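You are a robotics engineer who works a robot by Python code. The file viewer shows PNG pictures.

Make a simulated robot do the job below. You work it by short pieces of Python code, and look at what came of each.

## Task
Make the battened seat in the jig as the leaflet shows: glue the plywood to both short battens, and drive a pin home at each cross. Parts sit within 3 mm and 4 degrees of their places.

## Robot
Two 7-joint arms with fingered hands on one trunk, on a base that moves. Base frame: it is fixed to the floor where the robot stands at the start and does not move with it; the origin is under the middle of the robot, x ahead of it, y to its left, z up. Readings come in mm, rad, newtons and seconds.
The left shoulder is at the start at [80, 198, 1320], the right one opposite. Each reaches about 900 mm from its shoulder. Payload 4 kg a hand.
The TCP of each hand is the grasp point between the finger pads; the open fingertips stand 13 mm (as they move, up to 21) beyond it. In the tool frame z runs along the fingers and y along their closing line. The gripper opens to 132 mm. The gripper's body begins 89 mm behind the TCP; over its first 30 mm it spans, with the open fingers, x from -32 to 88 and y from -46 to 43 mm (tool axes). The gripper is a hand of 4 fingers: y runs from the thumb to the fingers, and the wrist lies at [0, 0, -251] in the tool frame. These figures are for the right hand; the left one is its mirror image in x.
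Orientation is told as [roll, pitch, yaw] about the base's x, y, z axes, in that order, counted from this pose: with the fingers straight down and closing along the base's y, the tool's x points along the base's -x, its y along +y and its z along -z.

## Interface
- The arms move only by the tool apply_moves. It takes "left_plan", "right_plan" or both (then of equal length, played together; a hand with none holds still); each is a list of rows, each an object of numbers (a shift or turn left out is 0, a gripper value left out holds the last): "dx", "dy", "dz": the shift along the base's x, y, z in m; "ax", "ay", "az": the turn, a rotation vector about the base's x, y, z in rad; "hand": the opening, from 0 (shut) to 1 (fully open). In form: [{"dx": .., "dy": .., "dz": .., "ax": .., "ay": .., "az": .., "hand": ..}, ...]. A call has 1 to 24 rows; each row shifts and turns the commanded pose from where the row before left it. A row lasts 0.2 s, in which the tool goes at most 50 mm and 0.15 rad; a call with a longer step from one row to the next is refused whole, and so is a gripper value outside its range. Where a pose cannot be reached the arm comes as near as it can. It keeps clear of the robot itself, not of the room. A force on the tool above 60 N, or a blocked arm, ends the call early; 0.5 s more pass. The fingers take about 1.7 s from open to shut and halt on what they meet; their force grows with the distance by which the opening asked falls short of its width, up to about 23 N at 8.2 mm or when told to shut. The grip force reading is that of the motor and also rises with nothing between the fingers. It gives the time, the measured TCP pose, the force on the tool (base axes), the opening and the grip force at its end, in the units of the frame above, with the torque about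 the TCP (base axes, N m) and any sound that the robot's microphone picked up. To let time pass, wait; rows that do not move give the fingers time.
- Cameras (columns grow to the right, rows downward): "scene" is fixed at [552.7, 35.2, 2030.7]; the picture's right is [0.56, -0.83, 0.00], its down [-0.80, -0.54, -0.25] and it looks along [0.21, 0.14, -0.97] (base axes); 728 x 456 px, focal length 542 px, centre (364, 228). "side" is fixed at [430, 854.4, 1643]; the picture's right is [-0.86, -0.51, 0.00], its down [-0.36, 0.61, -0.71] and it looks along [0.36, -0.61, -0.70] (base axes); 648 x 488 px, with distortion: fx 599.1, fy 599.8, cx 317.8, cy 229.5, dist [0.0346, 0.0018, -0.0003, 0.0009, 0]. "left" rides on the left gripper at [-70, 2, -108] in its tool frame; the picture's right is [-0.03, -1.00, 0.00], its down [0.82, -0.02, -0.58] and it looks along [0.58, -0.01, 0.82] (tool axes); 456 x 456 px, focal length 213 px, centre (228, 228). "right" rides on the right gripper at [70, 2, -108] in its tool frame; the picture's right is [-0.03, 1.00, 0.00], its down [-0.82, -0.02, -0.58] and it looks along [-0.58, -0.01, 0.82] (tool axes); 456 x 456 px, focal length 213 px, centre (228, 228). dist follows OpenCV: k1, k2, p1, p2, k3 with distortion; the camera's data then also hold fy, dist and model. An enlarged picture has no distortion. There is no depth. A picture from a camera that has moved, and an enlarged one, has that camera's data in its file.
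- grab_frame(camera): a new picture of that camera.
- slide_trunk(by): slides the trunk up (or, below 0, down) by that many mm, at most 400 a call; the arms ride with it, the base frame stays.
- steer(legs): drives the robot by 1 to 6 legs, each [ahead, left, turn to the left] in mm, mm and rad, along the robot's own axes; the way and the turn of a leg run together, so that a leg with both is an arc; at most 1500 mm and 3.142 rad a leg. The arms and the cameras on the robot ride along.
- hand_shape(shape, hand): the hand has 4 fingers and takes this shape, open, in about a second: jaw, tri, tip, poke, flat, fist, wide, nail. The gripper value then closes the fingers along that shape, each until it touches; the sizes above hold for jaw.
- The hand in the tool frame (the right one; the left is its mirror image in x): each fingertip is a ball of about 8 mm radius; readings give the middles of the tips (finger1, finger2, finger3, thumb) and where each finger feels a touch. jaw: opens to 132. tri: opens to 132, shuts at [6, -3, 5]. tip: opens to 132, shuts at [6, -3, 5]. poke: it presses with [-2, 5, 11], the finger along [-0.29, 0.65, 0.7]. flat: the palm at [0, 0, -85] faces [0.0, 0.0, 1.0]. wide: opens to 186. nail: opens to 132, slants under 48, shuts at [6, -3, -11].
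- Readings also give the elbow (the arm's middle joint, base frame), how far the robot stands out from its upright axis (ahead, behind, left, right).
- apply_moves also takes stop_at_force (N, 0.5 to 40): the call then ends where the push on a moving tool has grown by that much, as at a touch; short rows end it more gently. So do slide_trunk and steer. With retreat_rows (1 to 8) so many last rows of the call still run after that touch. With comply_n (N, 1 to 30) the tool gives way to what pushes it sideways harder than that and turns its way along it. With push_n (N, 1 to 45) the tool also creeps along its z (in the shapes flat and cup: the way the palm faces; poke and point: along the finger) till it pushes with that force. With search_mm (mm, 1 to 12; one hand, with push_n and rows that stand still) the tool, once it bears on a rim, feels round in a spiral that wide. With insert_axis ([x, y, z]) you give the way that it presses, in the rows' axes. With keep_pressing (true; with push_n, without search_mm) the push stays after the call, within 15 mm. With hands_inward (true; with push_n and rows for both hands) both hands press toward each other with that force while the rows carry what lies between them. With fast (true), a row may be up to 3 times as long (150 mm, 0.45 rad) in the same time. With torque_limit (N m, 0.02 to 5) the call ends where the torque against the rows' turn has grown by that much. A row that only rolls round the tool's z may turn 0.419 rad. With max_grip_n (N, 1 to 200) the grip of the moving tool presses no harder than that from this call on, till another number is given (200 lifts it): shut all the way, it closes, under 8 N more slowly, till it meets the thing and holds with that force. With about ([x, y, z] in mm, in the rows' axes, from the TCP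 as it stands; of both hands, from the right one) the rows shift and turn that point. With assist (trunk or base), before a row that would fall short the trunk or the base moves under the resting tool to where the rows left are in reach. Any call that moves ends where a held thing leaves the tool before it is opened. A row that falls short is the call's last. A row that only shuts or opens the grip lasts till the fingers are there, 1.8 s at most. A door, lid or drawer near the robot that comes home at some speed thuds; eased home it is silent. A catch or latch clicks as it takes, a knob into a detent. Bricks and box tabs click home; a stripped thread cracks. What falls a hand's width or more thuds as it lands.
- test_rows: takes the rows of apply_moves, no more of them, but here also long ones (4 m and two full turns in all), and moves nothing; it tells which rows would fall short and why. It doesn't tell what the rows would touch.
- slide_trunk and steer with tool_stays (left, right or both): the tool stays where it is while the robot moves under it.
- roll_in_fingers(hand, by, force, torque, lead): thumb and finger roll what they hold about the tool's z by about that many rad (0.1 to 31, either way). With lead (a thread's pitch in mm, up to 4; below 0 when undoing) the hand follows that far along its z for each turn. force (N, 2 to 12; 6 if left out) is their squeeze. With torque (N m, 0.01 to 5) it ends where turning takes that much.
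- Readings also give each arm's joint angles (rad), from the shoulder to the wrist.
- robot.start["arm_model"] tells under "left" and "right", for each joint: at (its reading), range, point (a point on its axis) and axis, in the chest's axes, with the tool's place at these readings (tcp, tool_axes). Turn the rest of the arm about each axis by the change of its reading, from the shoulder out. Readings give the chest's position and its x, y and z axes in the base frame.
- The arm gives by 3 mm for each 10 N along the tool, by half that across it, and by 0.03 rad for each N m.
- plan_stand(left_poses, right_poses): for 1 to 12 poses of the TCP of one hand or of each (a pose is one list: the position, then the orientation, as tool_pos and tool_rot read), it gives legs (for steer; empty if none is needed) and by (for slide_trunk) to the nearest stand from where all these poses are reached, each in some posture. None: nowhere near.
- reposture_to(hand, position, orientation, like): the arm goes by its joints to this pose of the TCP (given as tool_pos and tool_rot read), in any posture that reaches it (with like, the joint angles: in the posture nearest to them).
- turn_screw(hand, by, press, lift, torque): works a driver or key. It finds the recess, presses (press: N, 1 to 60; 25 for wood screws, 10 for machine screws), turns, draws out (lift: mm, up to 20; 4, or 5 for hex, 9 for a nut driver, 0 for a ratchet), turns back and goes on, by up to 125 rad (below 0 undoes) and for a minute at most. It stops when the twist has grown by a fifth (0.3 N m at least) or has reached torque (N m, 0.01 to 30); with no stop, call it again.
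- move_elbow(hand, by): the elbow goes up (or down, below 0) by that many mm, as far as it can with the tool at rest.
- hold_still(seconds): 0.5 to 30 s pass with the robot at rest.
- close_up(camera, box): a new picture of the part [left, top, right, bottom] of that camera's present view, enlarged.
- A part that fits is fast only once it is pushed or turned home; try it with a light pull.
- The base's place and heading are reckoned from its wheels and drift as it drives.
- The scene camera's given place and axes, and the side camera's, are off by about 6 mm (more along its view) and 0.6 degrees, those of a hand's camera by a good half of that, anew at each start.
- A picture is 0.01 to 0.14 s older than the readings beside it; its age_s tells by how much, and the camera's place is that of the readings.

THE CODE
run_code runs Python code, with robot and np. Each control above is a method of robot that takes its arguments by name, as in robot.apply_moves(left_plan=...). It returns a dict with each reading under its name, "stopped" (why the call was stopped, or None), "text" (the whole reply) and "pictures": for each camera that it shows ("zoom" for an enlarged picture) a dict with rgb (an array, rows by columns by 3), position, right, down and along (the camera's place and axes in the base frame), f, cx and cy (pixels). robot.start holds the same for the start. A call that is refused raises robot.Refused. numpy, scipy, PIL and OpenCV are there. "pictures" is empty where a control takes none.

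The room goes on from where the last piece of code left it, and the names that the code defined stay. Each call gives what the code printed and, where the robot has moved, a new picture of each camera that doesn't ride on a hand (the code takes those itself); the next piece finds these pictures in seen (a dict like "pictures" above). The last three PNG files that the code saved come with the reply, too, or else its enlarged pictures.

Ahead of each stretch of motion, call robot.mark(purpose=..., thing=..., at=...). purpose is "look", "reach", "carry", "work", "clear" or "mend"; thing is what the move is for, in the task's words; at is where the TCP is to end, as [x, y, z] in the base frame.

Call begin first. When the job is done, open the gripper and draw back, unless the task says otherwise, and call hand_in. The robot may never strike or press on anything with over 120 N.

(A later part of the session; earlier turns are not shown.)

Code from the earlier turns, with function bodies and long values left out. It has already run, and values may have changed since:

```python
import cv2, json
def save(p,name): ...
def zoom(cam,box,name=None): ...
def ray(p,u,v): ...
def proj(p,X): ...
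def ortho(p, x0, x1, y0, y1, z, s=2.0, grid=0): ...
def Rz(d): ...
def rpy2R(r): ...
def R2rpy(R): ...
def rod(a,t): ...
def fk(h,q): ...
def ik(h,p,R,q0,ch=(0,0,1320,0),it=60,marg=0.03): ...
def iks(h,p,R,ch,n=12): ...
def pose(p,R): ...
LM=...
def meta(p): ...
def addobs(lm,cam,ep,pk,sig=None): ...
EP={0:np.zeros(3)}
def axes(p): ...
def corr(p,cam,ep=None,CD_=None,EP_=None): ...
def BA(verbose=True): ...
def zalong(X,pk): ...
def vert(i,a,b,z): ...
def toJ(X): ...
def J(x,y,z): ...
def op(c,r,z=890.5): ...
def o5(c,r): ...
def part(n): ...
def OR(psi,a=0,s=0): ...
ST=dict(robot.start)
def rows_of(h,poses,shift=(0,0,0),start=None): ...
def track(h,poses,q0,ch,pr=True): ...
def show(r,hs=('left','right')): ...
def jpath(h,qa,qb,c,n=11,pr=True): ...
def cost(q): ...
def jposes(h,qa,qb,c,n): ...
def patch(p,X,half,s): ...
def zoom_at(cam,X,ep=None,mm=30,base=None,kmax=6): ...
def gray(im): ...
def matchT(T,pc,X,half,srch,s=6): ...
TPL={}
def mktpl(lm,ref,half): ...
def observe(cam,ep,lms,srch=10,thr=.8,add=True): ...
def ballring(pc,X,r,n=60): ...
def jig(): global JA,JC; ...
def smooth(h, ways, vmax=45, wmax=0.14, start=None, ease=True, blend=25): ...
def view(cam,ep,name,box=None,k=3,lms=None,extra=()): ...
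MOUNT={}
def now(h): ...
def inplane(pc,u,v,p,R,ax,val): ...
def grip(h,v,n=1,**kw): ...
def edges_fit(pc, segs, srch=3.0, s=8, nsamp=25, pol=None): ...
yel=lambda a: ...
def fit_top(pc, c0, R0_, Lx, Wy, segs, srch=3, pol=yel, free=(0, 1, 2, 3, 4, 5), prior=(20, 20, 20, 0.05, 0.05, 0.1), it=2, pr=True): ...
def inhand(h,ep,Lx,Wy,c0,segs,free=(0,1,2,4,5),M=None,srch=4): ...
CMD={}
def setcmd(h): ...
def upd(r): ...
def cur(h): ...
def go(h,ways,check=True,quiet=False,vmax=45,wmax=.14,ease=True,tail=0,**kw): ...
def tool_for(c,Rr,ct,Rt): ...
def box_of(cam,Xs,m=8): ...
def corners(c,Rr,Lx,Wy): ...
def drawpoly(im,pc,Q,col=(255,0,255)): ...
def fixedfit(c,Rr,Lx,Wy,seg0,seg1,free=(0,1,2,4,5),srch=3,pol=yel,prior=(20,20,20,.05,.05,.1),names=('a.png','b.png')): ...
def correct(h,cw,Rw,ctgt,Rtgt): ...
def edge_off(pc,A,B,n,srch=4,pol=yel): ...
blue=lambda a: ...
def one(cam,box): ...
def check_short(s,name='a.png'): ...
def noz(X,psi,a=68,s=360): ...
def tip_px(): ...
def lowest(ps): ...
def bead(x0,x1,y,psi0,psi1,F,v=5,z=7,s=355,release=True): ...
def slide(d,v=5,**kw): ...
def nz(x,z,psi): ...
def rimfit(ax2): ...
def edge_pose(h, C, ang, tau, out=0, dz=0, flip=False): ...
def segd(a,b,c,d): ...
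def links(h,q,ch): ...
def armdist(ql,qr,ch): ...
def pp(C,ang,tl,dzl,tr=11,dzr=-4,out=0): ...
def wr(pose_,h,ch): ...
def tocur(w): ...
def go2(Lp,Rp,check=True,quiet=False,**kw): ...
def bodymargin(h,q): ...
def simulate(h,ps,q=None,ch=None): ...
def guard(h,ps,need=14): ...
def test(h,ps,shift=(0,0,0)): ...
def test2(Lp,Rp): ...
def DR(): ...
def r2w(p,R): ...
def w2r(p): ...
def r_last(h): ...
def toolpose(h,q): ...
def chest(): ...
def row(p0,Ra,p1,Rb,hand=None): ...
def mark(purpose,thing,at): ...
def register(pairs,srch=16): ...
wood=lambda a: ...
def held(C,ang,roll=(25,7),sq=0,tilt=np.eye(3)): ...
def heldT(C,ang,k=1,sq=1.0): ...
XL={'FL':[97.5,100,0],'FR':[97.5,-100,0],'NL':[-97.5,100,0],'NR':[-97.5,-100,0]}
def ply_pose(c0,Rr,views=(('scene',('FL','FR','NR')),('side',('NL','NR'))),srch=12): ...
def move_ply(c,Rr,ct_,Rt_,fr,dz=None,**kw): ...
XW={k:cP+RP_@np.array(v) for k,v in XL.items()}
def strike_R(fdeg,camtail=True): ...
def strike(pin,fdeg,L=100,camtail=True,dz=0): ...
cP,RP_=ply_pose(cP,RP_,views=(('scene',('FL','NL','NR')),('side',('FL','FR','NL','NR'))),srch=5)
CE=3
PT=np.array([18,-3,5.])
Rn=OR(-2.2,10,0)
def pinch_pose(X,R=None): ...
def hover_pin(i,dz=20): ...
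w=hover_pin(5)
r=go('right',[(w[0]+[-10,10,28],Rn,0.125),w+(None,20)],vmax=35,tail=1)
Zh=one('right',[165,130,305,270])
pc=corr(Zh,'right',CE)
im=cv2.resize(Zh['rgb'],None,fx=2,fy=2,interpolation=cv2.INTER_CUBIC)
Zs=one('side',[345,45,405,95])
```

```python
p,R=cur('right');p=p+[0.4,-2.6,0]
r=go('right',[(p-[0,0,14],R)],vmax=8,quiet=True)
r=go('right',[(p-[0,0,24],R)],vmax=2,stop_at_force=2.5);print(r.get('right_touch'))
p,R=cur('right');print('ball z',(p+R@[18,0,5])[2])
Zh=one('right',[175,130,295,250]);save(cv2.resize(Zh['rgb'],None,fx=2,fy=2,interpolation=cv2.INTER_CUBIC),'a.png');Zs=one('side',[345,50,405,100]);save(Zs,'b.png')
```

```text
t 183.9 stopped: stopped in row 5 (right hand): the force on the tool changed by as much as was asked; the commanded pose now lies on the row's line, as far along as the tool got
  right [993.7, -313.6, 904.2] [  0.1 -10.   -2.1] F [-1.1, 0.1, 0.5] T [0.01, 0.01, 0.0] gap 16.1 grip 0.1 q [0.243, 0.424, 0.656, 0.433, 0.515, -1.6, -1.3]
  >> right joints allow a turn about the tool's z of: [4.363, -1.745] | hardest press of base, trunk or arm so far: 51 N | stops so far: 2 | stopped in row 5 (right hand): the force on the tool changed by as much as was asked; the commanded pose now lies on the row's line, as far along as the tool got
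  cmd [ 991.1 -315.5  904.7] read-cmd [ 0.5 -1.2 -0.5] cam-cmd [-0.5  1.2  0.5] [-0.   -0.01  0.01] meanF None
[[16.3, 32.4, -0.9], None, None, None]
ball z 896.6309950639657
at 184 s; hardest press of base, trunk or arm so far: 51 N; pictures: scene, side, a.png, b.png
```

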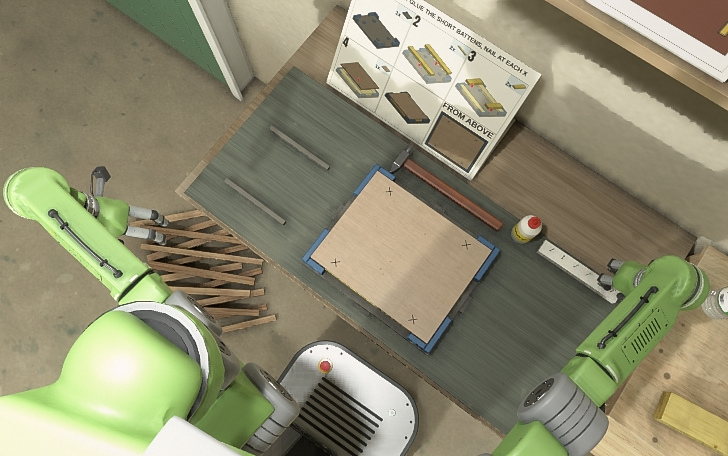

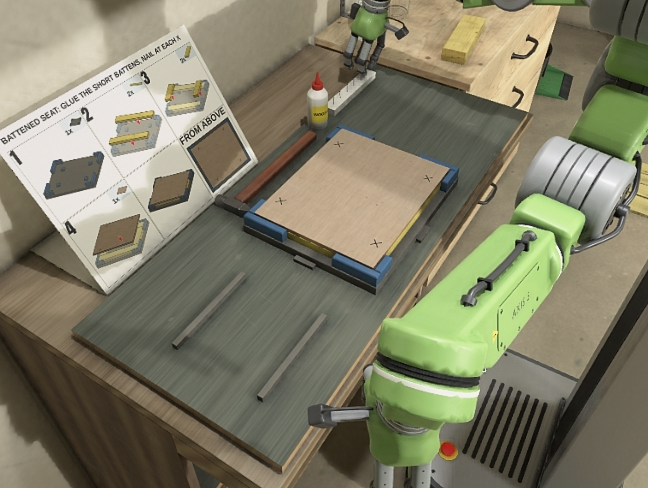

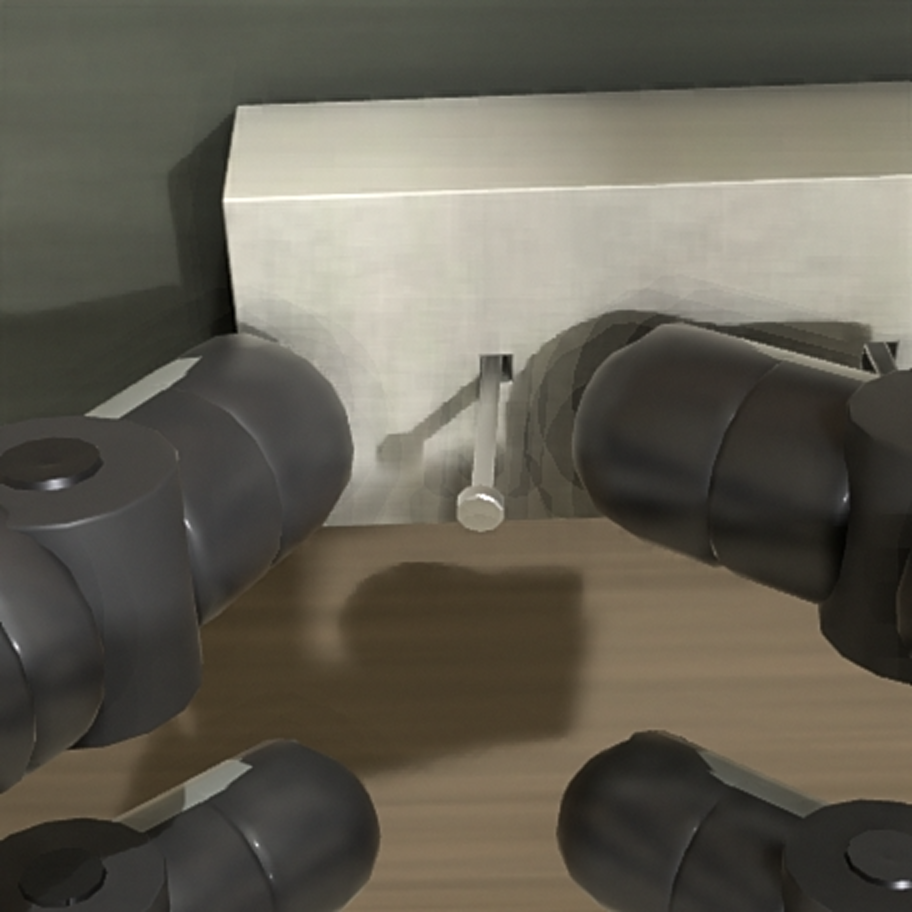

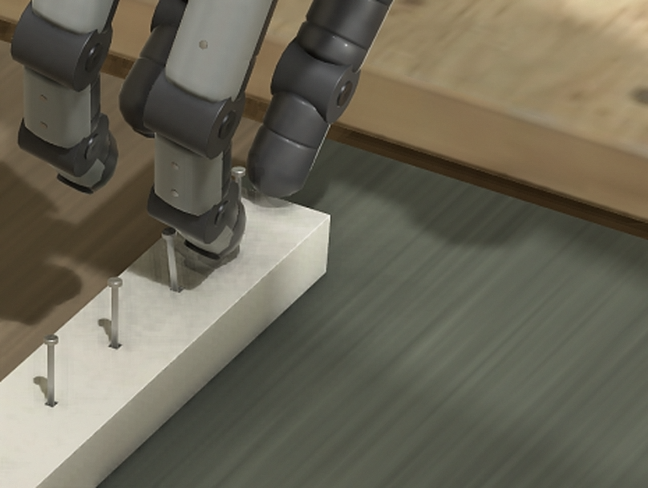

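```python
p,R=cur('right')
rows=[{'hand':0.06},{'dy':0.001,'dz':-0.001,'hand':0.06},{'dz':-0.001,'hand':0.06}]
r=upd(robot.apply_moves(right_plan=rows));CMD['right']=(p+[0,1,-2],R);print(r['right_fingertips'],r.get('right_touch'),r['right_contact_force'])
r=grip('right',0.0)
Zh=one('right',[175,130,295,250]);save(cv2.resize(Zh['rgb'],None,fx=2,fy=2,interpolation=cv2.INTER_CUBIC),'a.png');Zs=one('side',[345,50,405,100]);save(Zs,'b.png')
```

```text
[[17.9, 10.8, 4.7], [-17.4, 12.0, 4.9], [-18.4, -11.9, 5.5], [18.2, -10.9, 5.3]] [[23.1, 9.2, 14.5], None, None, [23.0, -13.5, 13.6]] [0.5, 0.5, 2.2]
t 186.3 stopped: None
  right [992.2, -312.4, 903.4] [ 0.  -9.9 -2.1] F [0.2, 0.1, 2.8] T [-0.02, 0.07, 0.0] gap 0.0 grip 12.6 q [0.241, 0.421, 0.66, 0.435, 0.513, -1.602, -1.297]
  >> right joints allow a turn about the tool's z of: [4.363, -1.745] | hardest press of base, trunk or arm so far: 51 N | stops so far: 2
  tips [[18.1, 7.8, 5.0], [-18.8, 8.5, 6.3], [-17.7, -6.1, 6.4], [18.6, -6.2, 5.4]] [('right_touch', [[20.4, 4.3, 9.6], None, None, [20.9, -4.9, 10.8]])]
at 186 s; hardest press of base, trunk or arm so far: 51 N; pictures: scene, side, a.png, b.png
```

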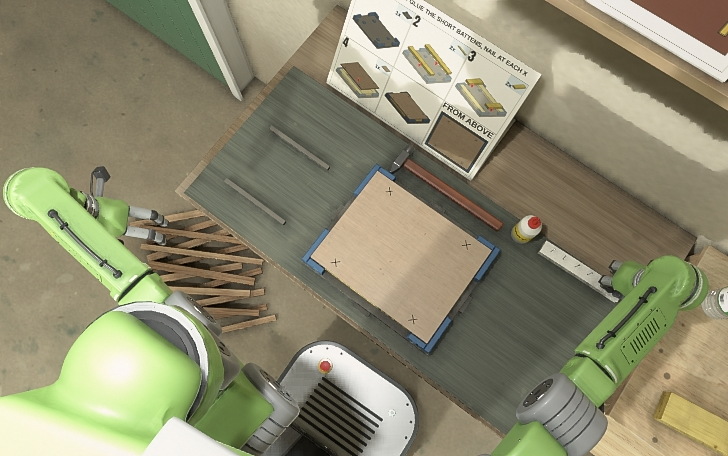

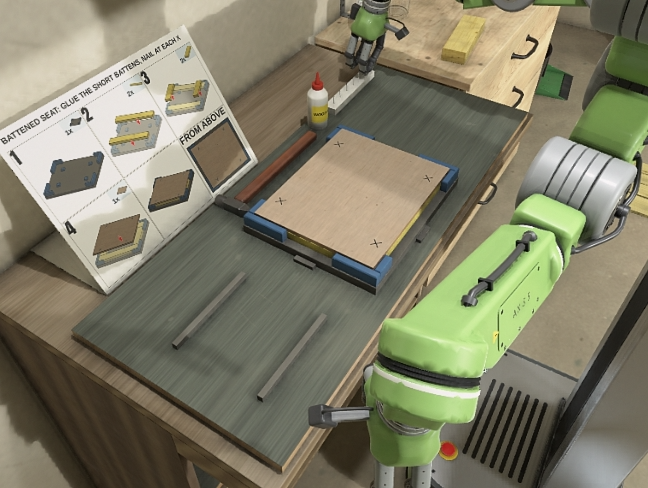

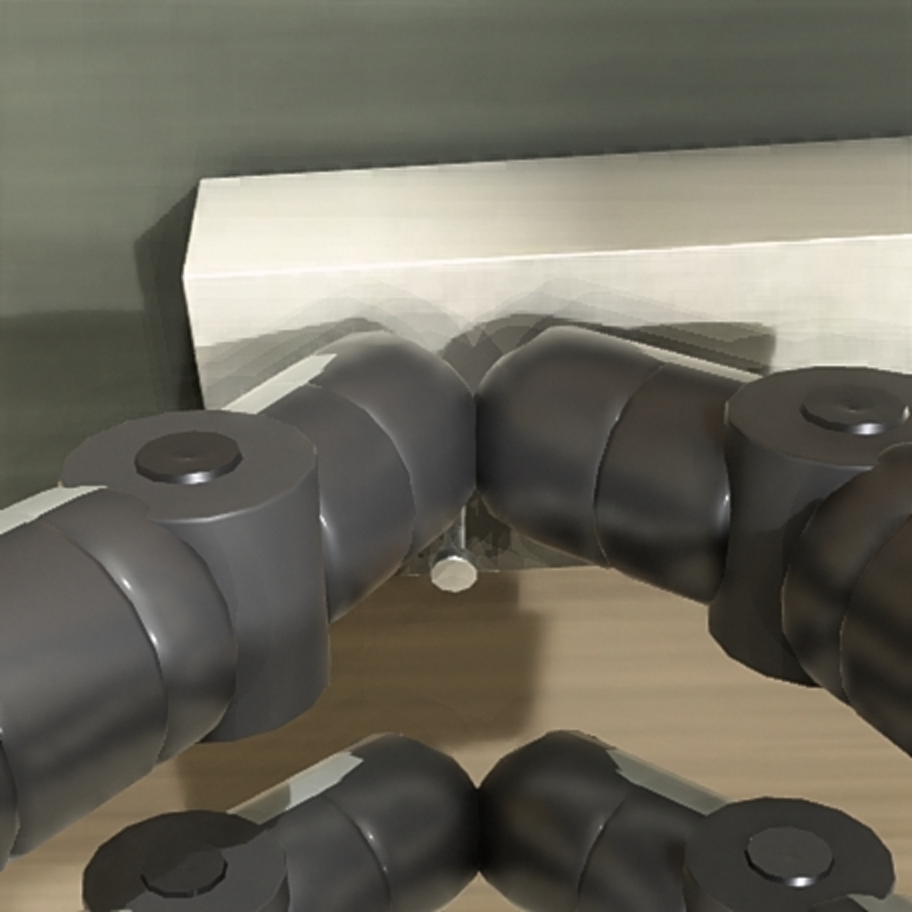

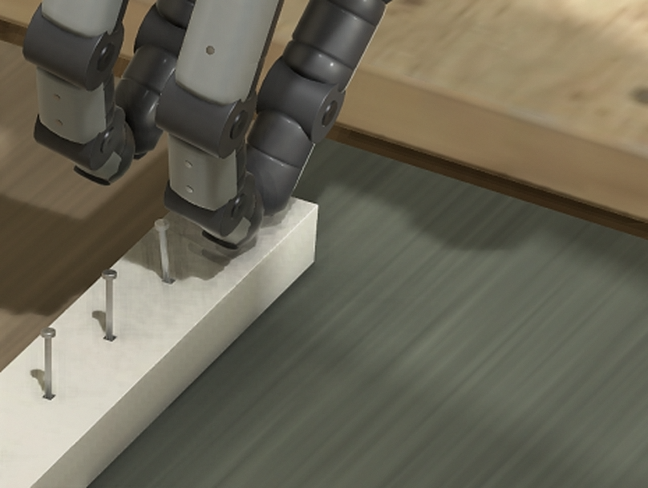

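```python
mark('mend','pin',cur('right')[0])
p,R=cur('right')
r=upd(robot.apply_moves(right_plan=[{'dz':0.0015,'hand':0.07},{'hand':0.07}]));CMD['right']=(p+[0,0,1.5],R);show(r,('right',));print(r['right_fingertips'],r.get('right_touch'))
Zh=one('right',[175,130,295,250]);pc=corr(Zh,'right',CE);pp_,RR=toolpose('right',Zh);im=cv2.resize(Zh['rgb'],None,fx=2,fy=2,interpolation=cv2.INTER_CUBIC)
for t in r['right_fingertips']:
    X=pp_+RR@np.array([np.sign(t[0])*18,t[1],5])
    for u in ballring(pc,X,8,40)*2: cv2.circle(im,tuple(np.round(u-.5).astype(int).tolist()),1,(255,0,255),-1)
    u=proj(pc,X)*2;print(u.round());cv2.circle(im,tuple(np.round(u).astype(int).tolist()),3,(0,255,255),1)
save(im,'a.png');Zs=one('side',[325,50,395,115]);save(Zs,'b.png')
```

```text
t 187.2 stopped: None
  right [992.4, -312.7, 904.3] [ 0.1 -9.9 -2.1] F [0.2, 0.5, -0.5] T [0.01, -0.01, 0.01] gap 7.4 grip 0.0 q [0.241, 0.417, 0.663, 0.436, 0.515, -1.604, -1.297]
  >> right joints allow a turn about the tool's z of: [4.363, -1.745] | hardest press of base, trunk or arm so far: 51 N | stops so far: 2
[[18.2, 12.7, 5.0], [-18.0, 11.6, 5.8], [-18.6, -12.7, 5.1], [18.0, -11.7, 5.3]] None
[632. 442.]
[599. 827.]
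[318. 834.]
[301. 452.]
at 187 s; hardest press of base, trunk or arm so far: 51 N; pictures: scene, side, a.png, b.png
```

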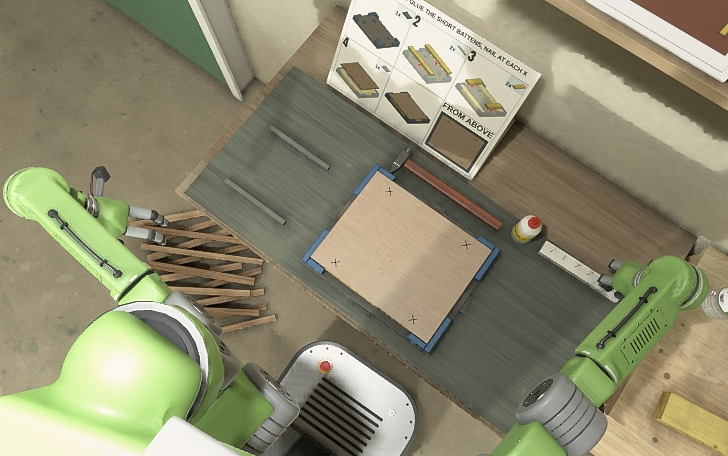

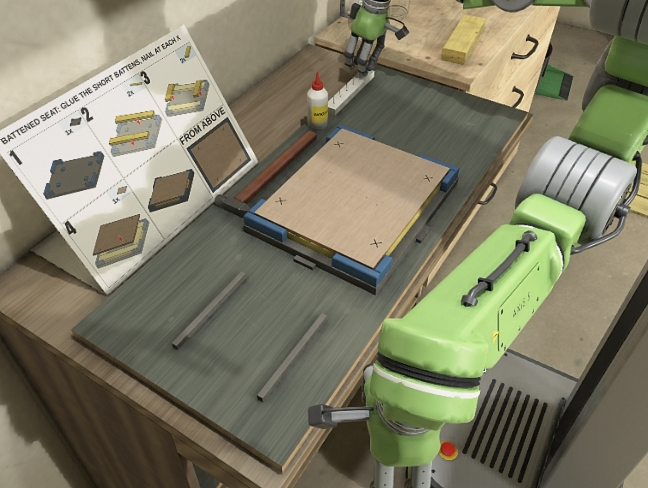

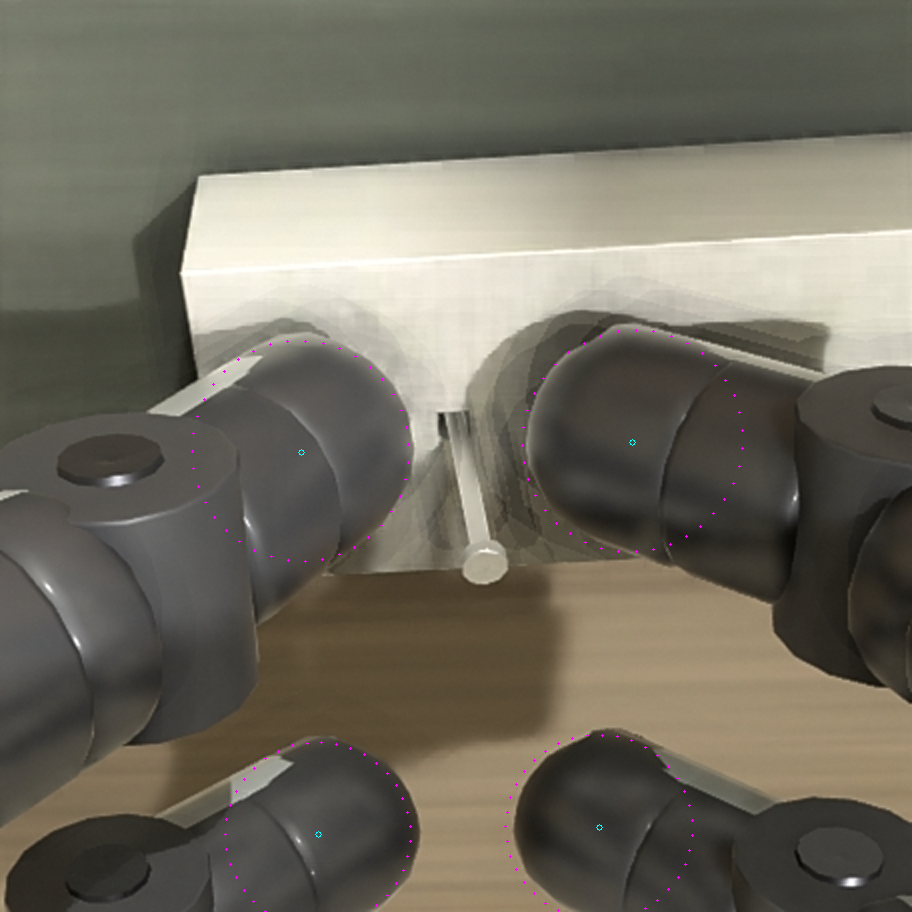

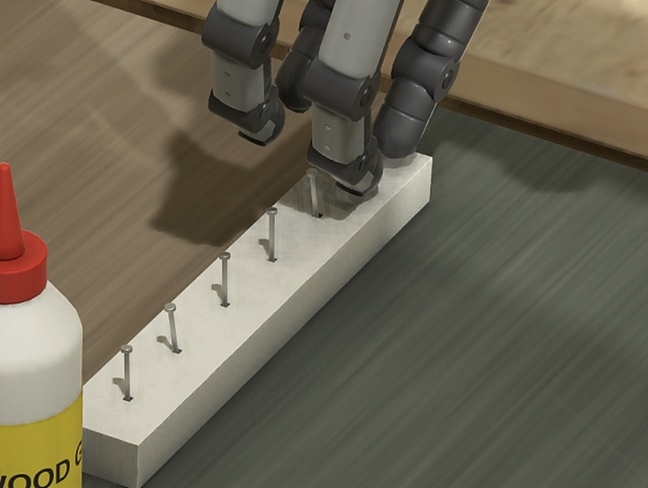

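```python
pr=robot.grab_frame(camera='right')['pictures']['right'];save(pr,'a.png')
z=zoom('right',[175,130,295,250]);save(cv2.resize(z['rgb'],None,fx=2,fy=2,interpolation=cv2.INTER_CUBIC),'b.png')
ps=robot.grab_frame(camera='scene')['pictures']['scene'];save(cv2.resize(ps['rgb'],None,fx=1.5,fy=1.5),'c.png')
print(ST['right_fingertips'],ST['right_tool_pos'],z['rgb'].shape)
print({k:v.round(1) for k,v in LM.items() if k[0] in 'NH'})
```

```text
[[18.2, 12.7, 5.0], [-18.0, 11.6, 5.8], [-18.6, -12.7, 5.1], [18.0, -11.7, 5.3]] [992.4, -312.7, 904.3] (456, 456, 3)
{'N0': array([ 979.5, -165.2,  901.2]), 'H0': array([ 978.4, -163.9,  885.5]), 'N1': array([ 977.7, -194. ,  901.1]), 'H1': array([ 977.3, -193.8,  885.5]), 'N2': array([ 976.3, -224.9,  901.5]), 'H2': array([ 976.2, -223.9,  885.5]), 'N3': array([ 975.3, -255.3,  901.1]), 'H3': array([ 974.8, -253.8,  885.5]), 'N4': array([ 974.2, -284. ,  901.3]), 'H4': array([ 973.7, -283.4,  885.5]), 'N5': array([ 972.7, -314.8,  901.5]), 'H5': array([ 972.3, -313.5,  885.5]), 'NL': array([693.3, 203.2, 913.6]), 'NR': array([685.3,   3.3, 913.2])}
at 187 s; hardest press of base, trunk or arm so far: 51 N; pictures: a.png, b.png, c.png
```

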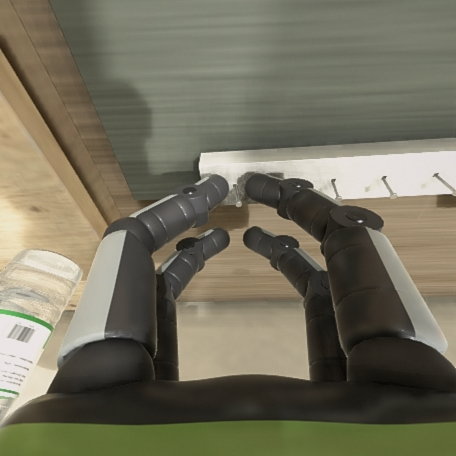

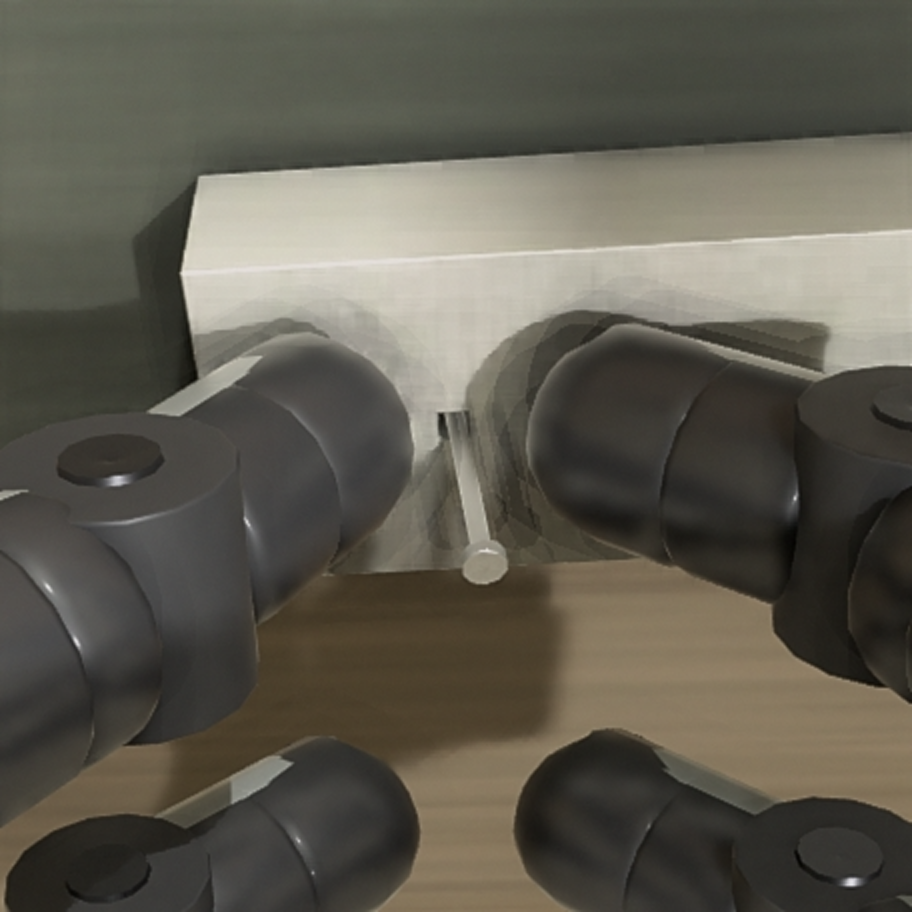

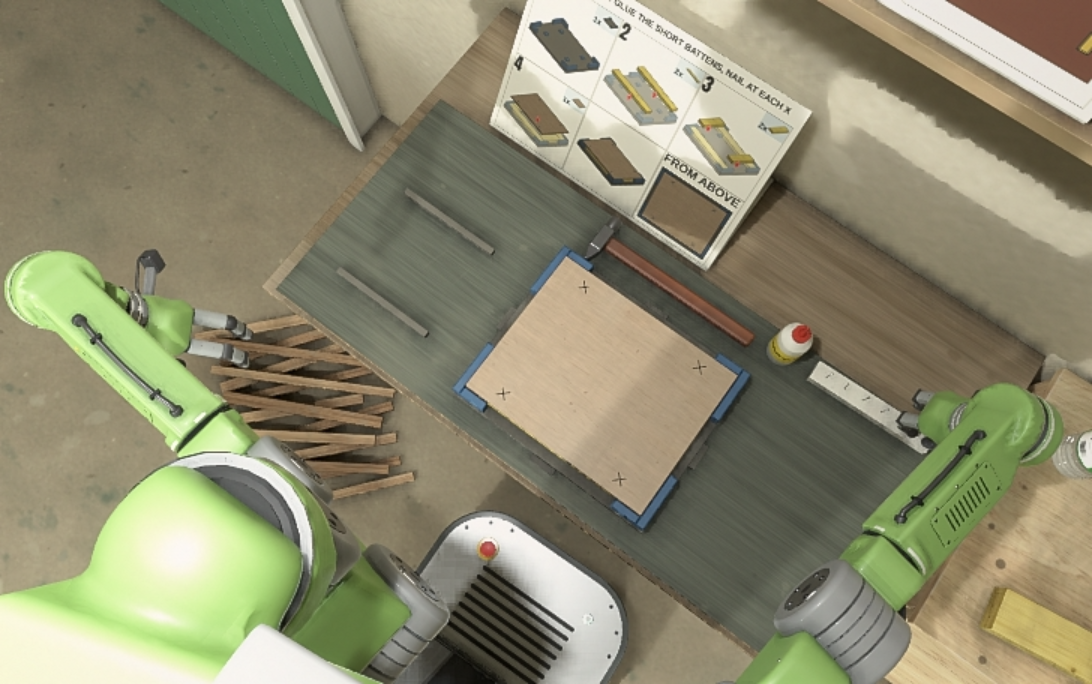

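```python
def toolcam(h,q):
    # picture q re-expressed in the tool frame (fixed mount, with my calibration)
    qc=corr(q,h,None);A=axes(q);R=A@MOUNT[h][1].T;p=np.array(q['position'])-R@MOUNT[h][0]
    t=dict(qc);t['position']=R.T@(np.array(qc['position'])-p)
    for k in('right','down','along'): t[k]=R.T@np.array(qc[k])
    return t
zt=toolcam('right',z);print(zt['position'],zt['along'])
for nm,X in [('f1',[18,12.2,5]),('th',[18,-12.2,5]),('mid',[18,0,5]),('f2',[-18,12.2,5]),('f3',[-18,-12.2,5])]:
    print(nm,(2*proj(zt,X)).round(1))
Rn_=CMD['right'][1];up=Rn_.T@[0,0,1]
def atplane(t,u,v,P0,n):
    o,d=ray(t,u,v);return o+d*((np.array(P0)-o)@n)/(d@n)
pc=atplane(zt,470/2,447/2,[18,0,5],np.array([0,0,1.]));print('pinch seen',pc)
for hb in(10,10.5,11):
    Hh=atplane(zt,454/2,425/2,pc-hb*up,up);Nh=atplane(zt,484/2,562/2,pc+(15.5-hb)*up,up)
    print(hb,'hole',(Rn_@(Hh-pc)).round(2),'head',(Rn_@(Nh-pc)).round(2),'shank',(Rn_@(Hh+(Nh-Hh)*hb/15.5-pc)).round(2))
print([k for k in ST])
```

```text
[  68.95739523   -2.34878942 -105.09720218] [-0.57632323 -0.02002597  0.81697643]
f1 [624.9 442.7]
th [294.3 452.5]
mid [459.2 447.6]
f2 [605.6 827.3]
f3 [324.  834.3]
pinch seen [18.0242972  0.7937317  5.       ]
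10 hole [  4.77  -1.11 -10.  ] head [6.46 0.6  5.5 ] shank [ 5.86 -0.01  0.  ]
10.5 hole [  5.11  -1.11 -10.5 ] head [6.86 0.61 5.  ] shank [ 6.3   0.05 -0.  ]
11 hole [  5.44  -1.11 -11.  ] head [7.27 0.61 4.5 ] shank [6.74 0.11 0.  ]
['stopped', 'text', 't', 'left_tool_pos', 'left_tool_rot', 'left_contact_force', 'left_torque', 'left_finger_gap', 'left_grasp_force', 'left_shape', 'left_fingertips', 'left_joint angles', 'left_elbow', 'right_tool_pos', 'right_tool_rot', 'right_contact_force', 'right_torque', 'right_finger_gap', 'right_grasp_force', 'right_shape', 'right_fingertips', 'right_joint angles', 'right_elbow', 'trunk travel left (down, up)', 'robot x, y, heading', 'stands out', 'chest position', 'chest axes', 'pictures', 'arm_model', "left joints allow a turn about the tool's z of", 'left_touch', 'left_mean force', 'right_mean force', 'stops so far', 'stopped in row 10 (left hand)', 'stopped in row 12 (left hand)', "right joints allow a turn about the tool's z of", 'right_touch', 'stopped in row 6 (right hand)', 'the right upper arm leant on something, up to 56 N', 'hardest press of base, trunk or arm so far', 'stopped in row 9 (right hand)', 'the right upper arm leant on something, up to 18 N', 'stopped in row 11 (left hand)', 'stopped in row 5 (right hand)', 'stopped in row 3 (right hand)']
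at 187 s; hardest press of base, trunk or arm so far: 51 N; pictures: none, as the robot has not moved
```

```python
p,R=cur('right');tg=p+[6.3,0,0]
mark('mend','pin',tg)
r=go('right',[(tg,R)],vmax=5,tail=1)
z=zoom('right',[195,150,275,230]);save(cv2.resize(z['rgb'],None,fx=2,fy=2,interpolation=cv2.INTER_CUBIC),'b.png')
zt=toolcam('right',z);print(2*proj(zt,[18,.8,5]))
```

```text
t 188.1 stopped: None
  right [998.7, -313.1, 904.8] [ 0.1 -9.9 -2.1] F [-0.6, -0.2, -0.1] T [-0.01, 0.0, 0.02] gap 9.0 grip 0.0 q [0.239, 0.461, 0.627, 0.414, 0.506, -1.585, -1.302]
  >> right joints allow a turn about the tool's z of: [4.363, -1.745] | hardest press of base, trunk or arm so far: 51 N | stops so far: 2
  cmd [ 997.4 -314.5  904.2] read-cmd [-0.8 -1.7  0.6] cam-cmd [-1.4 -0.5  1.5] [-0.09 -0.03 -0.07] meanF None
[477.13594512 442.93338427]
at 188 s; hardest press of base, trunk or arm so far: 51 N; pictures: scene, side, b.png
```

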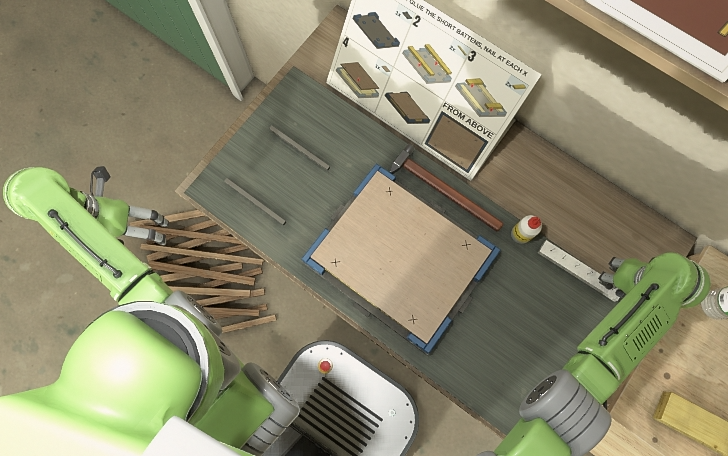

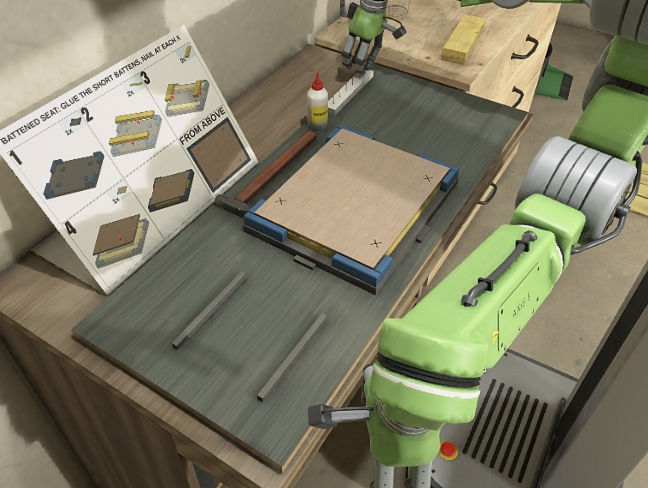

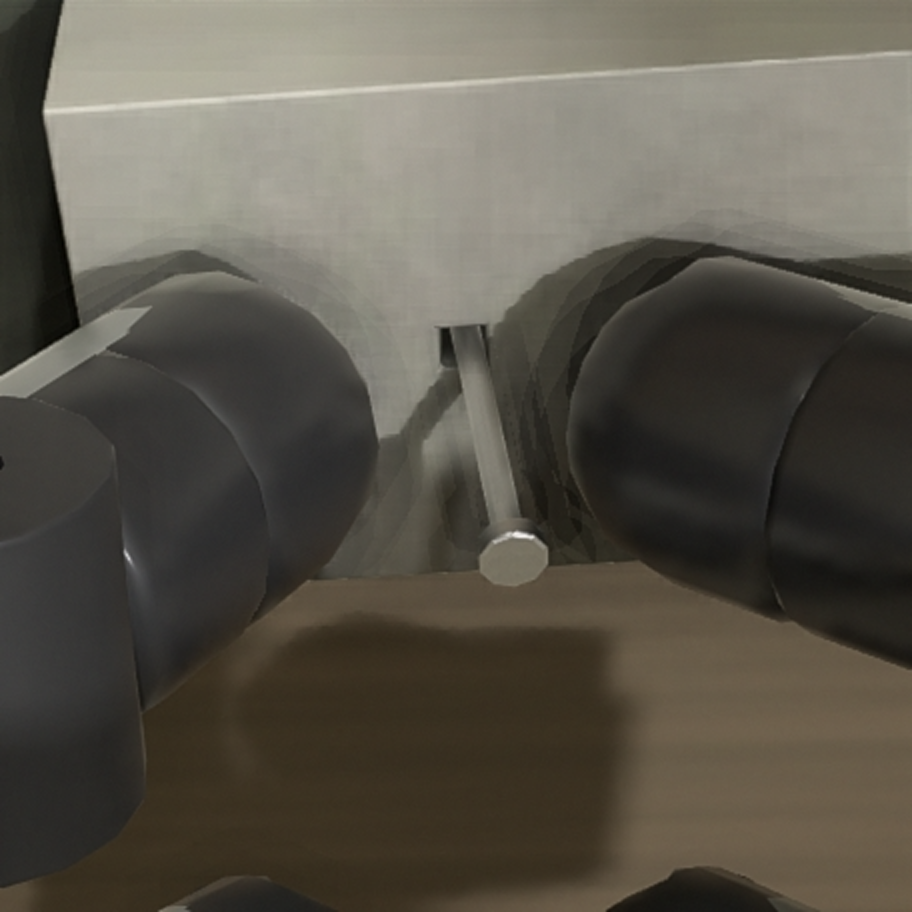

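```python
def pinoff(zt,uH,uN,k=2,hbs=(10,10.5,11),pc=np.array([18.,.7,5])):
    R=CMD['right'][1];up=R.T@[0,0,1]
    for hb in hbs:
        Hh=atplane(zt,uH[0]/k,uH[1]/k,pc-hb*up,up);Nh=atplane(zt,uN[0]/k,uN[1]/k,pc+(15.5-hb)*up,up)
        print(hb,'hole',(R@(Hh-pc)).round(2),'head',(R@(Nh-pc)).round(2),'shank',(R@(Hh+(Nh-Hh)*hb/15.5-pc)).round(2))
print(atplane(zt,473/2,441/2,[18,0,5],np.array([0,0,1.])))
pinoff(zt,(464,346),(514,558))
# block width / head size as a depth cue
R=CMD['right'][1];up=R.T@[0,0,1];pc=np.array([18.,.7,5])
for hb in(9.5,10.5,11.5):
    a=[R@(atplane(zt,u/2,v/2,pc-hb*up,up)-pc) for u,v in[(464,83),(464,573),(439,326),(488,324),(442,367)]]
    print(hb,np.round(a,2).tolist(), 'width',a[1][0]-a[0][0])
```

```text
[18.10959202  0.5975881   5.        ]
10 hole [  0.85  -0.26 -10.  ] head [2.97 1.58 5.5 ] shank [2.22 0.92 0.  ]
10.5 hole [  1.17  -0.26 -10.5 ] head [3.36 1.59 5.  ] shank [2.65 0.99 0.  ]
11 hole [  1.49  -0.26 -11.  ] head [3.74 1.6  4.5 ] shank [3.09 1.06 0.  ]
9.5 [[-14.04, 0.34, -9.5], [15.38, -0.88, -9.5], [-0.76, -1.51, -9.5], [-0.7, 1.03, -9.5], [1.72, -1.47, -9.5]] width 29.421785247082283
10.5 [[-13.54, 0.35, -10.5], [16.16, -0.89, -10.5], [-0.13, -1.51, -10.5], [-0.07, 1.05, -10.5], [2.38, -1.48, -10.5]] width 29.691649236315527
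11.5 [[-13.03, 0.36, -11.5], [16.93, -0.89, -11.5], [0.5, -1.52, -11.5], [0.56, 1.06, -11.5], [3.03, -1.48, -11.5]] width 29.961513225548767
at 188 s; hardest press of base, trunk or arm so far: 51 N; pictures: none, as the robot has not moved
```

```python
pr2=robot.grab_frame(camera='right')['pictures']['right']
t1=toolcam('right',pr);t2=toolcam('right',pr2)
R=CMD['right'][1]
def worldish(t):
    q=dict(t);q['position']=R@(t['position']-pc)
    for k in('right','down','along'): q[k]=R@t[k]
    return q
w1,w2=worldish(t1),worldish(t2)
ims=[]
for zz in(-10.5,-25.5):
    a=ortho(w1,-60,70,-90,130,zz,s=4);b=ortho(w2,-60,70,-90,130,zz,s=4);ims.append((a,b))
save(np.vstack(ims[0]),'a.png')
def shift(a,b,box):
    x0,y0,x1,y1=box;A=cv2.cvtColor(a,cv2.COLOR_RGB2GRAY).astype(np.float32);B=cv2.cvtColor(b,cv2.COLOR_RGB2GRAY).astype(np.float32)
    m=cv2.matchTemplate(B[max(0,y0-40):y1+40,max(0,x0-40):x1+40],A[y0:y1,x0:x1],cv2.TM_CCOEFF_NORMED);_,v,_,l=cv2.minMaxLoc(m)
    return (l[0]-min(40,x0))/4,(l[1]-min(40,y0))/4,round(v,2)
save(np.vstack(ims[1]),'b.png')
```

```text
at 188 s; hardest press of base, trunk or arm so far: 51 N; pictures: a.png, b.png
```

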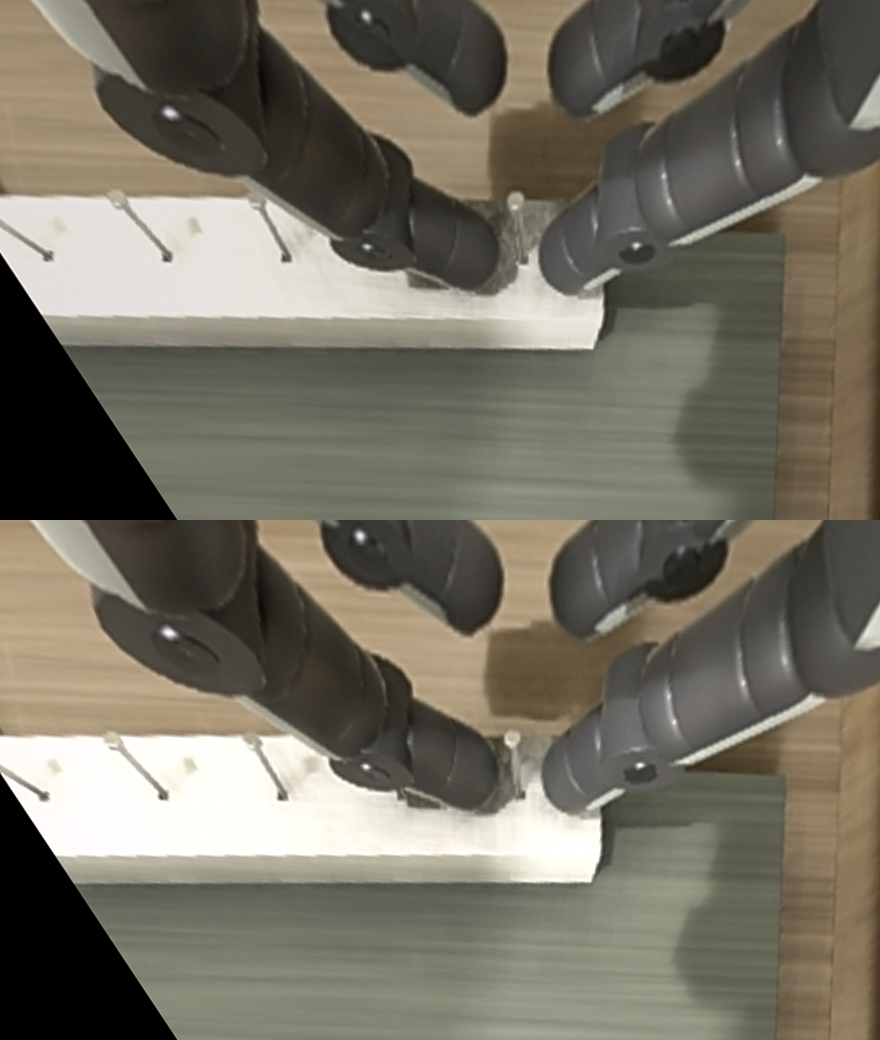

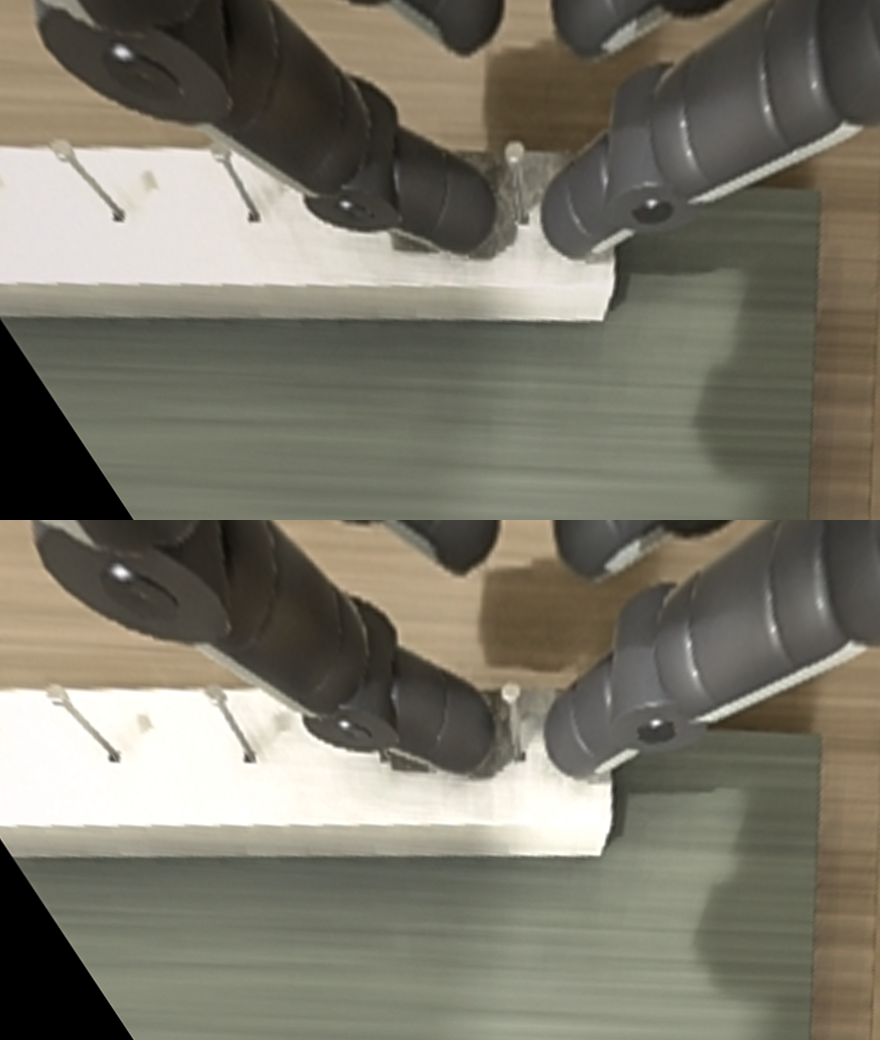

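```python
r=robot.hold_still(seconds=0.5);print(r['text'])
```

```text
t: 188.7
left_tool_pos: [513.4, 542.1, 999.5]
left_tool_rot: [-0.248, -0.002, 0.585]
left_contact_force: [0.7, -1.1, -0.3]
left_mean force: [0.06, -0.02, 0.13]
left_torque: [-0.02, 0.04, -0.02]
left_finger_gap: 83.1
left_grasp_force: 0.1
left_shape: jaw
left_fingertips: [[-18.7, 48.1, 5.4], [18.1, 48.2, 5.1], [18.0, -47.2, 5.0], [-18.9, -47.6, 4.9]]
left_joint angles: [1.421, -0.508, 1.58, 0.724, 1.246, -2.601, 1.848]
left_elbow: [435.1, 290.8, 1212.8]
right_tool_pos: [998.6, -313.0, 904.8]
right_tool_rot: [0.001, -0.175, -0.037]
right_contact_force: [0.4, -0.2, 1.7]
right_mean force: [0.14, -0.12, 0.97]
right_torque: [-0.01, 0.03, 0.02]
right_finger_gap: 9.0
right_grasp_force: 0.1
right_shape: tip
right_fingertips: [[18.1, 12.8, 5.1], [-17.7, 13.4, 5.1], [-18.3, -13.0, 5.4], [17.5, -13.6, 4.4]]
right_touch: [[17.0, 30.6, -0.9], -, -, -]
right_joint angles: [0.239, 0.459, 0.627, 0.415, 0.508, -1.585, -1.302]
right_elbow: [660.8, -242.3, 1210.9]
trunk travel left (down, up): [-816.0, 24.0]
robot x, y, heading: [341.9, 13.2, 0.009]
stands out: [682.0, 275.0, 641.0, 382.0]
chest position: [347.0, 11.1, 1406.3]
chest axes: [[1.0, 0.0063, -0.0018], [-0.0063, 1.0, -0.0004], [0.0018, 0.0004, 1.0]]
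hardest press of base, trunk or arm so far: 51 N
stops so far: 2
at 189 s; hardest press of base, trunk or arm so far: 51 N; pictures: scene, side
```

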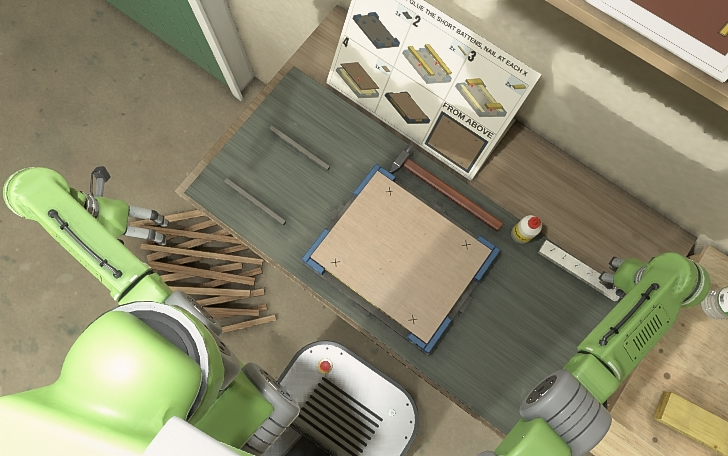

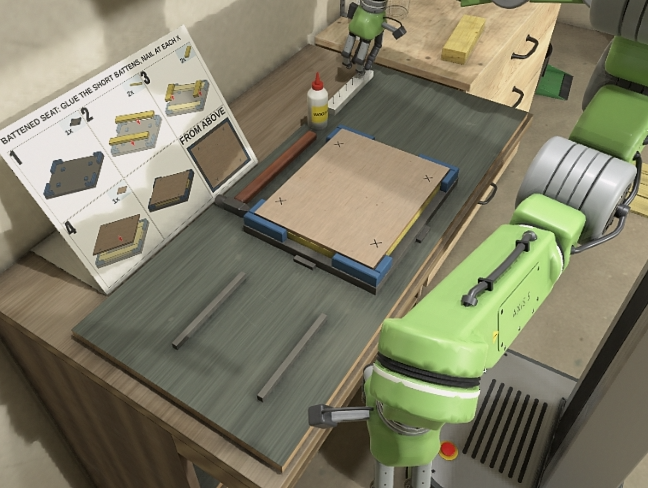

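```python
p,R=cur('right');tg=p+[2.3,0.8,1.0]
mark('mend','pin',tg)
rows=rows_of('right',[(p+[0,0,1.0],R,0.04),(p+[0,0,1.0],R,0.04),(tg,R,0.04),(tg,R,0.04),(tg,R,0.04)])
r=robot.apply_moves(right_plan=rows);CMD['right']=(tg,R);show(r,('right',));print(r.get('right_touch'),r.get('right_mean force'),r['right_fingertips'])
z=zoom('right',[195,150,275,230]);save(cv2.resize(z['rgb'],None,fx=2,fy=2,interpolation=cv2.INTER_CUBIC),'b.png')
zt=toolcam('right',z)
```

```text
t 190.1 stopped: None
  right [1000.8, -311.1, 905.6] [  0.1 -10.   -2.1] F [-0.4, 0.5, 0.3] T [0.01, 0.01, -0.01] gap 4.4 grip 0.1 q [0.236, 0.471, 0.621, 0.41, 0.506, -1.585, -1.3]
  >> right joints allow a turn about the tool's z of: [4.363, -1.745] | hardest press of base, trunk or arm so far: 51 N | stops so far: 2
None [-0.35, 0.12, -0.11] [[18.3, 8.2, 3.9], [-17.9, 7.4, 4.6], [-17.8, -7.8, 3.3], [17.9, -8.9, 5.4]]
at 190 s; hardest press of base, trunk or arm so far: 51 N; pictures: scene, side, b.png
```

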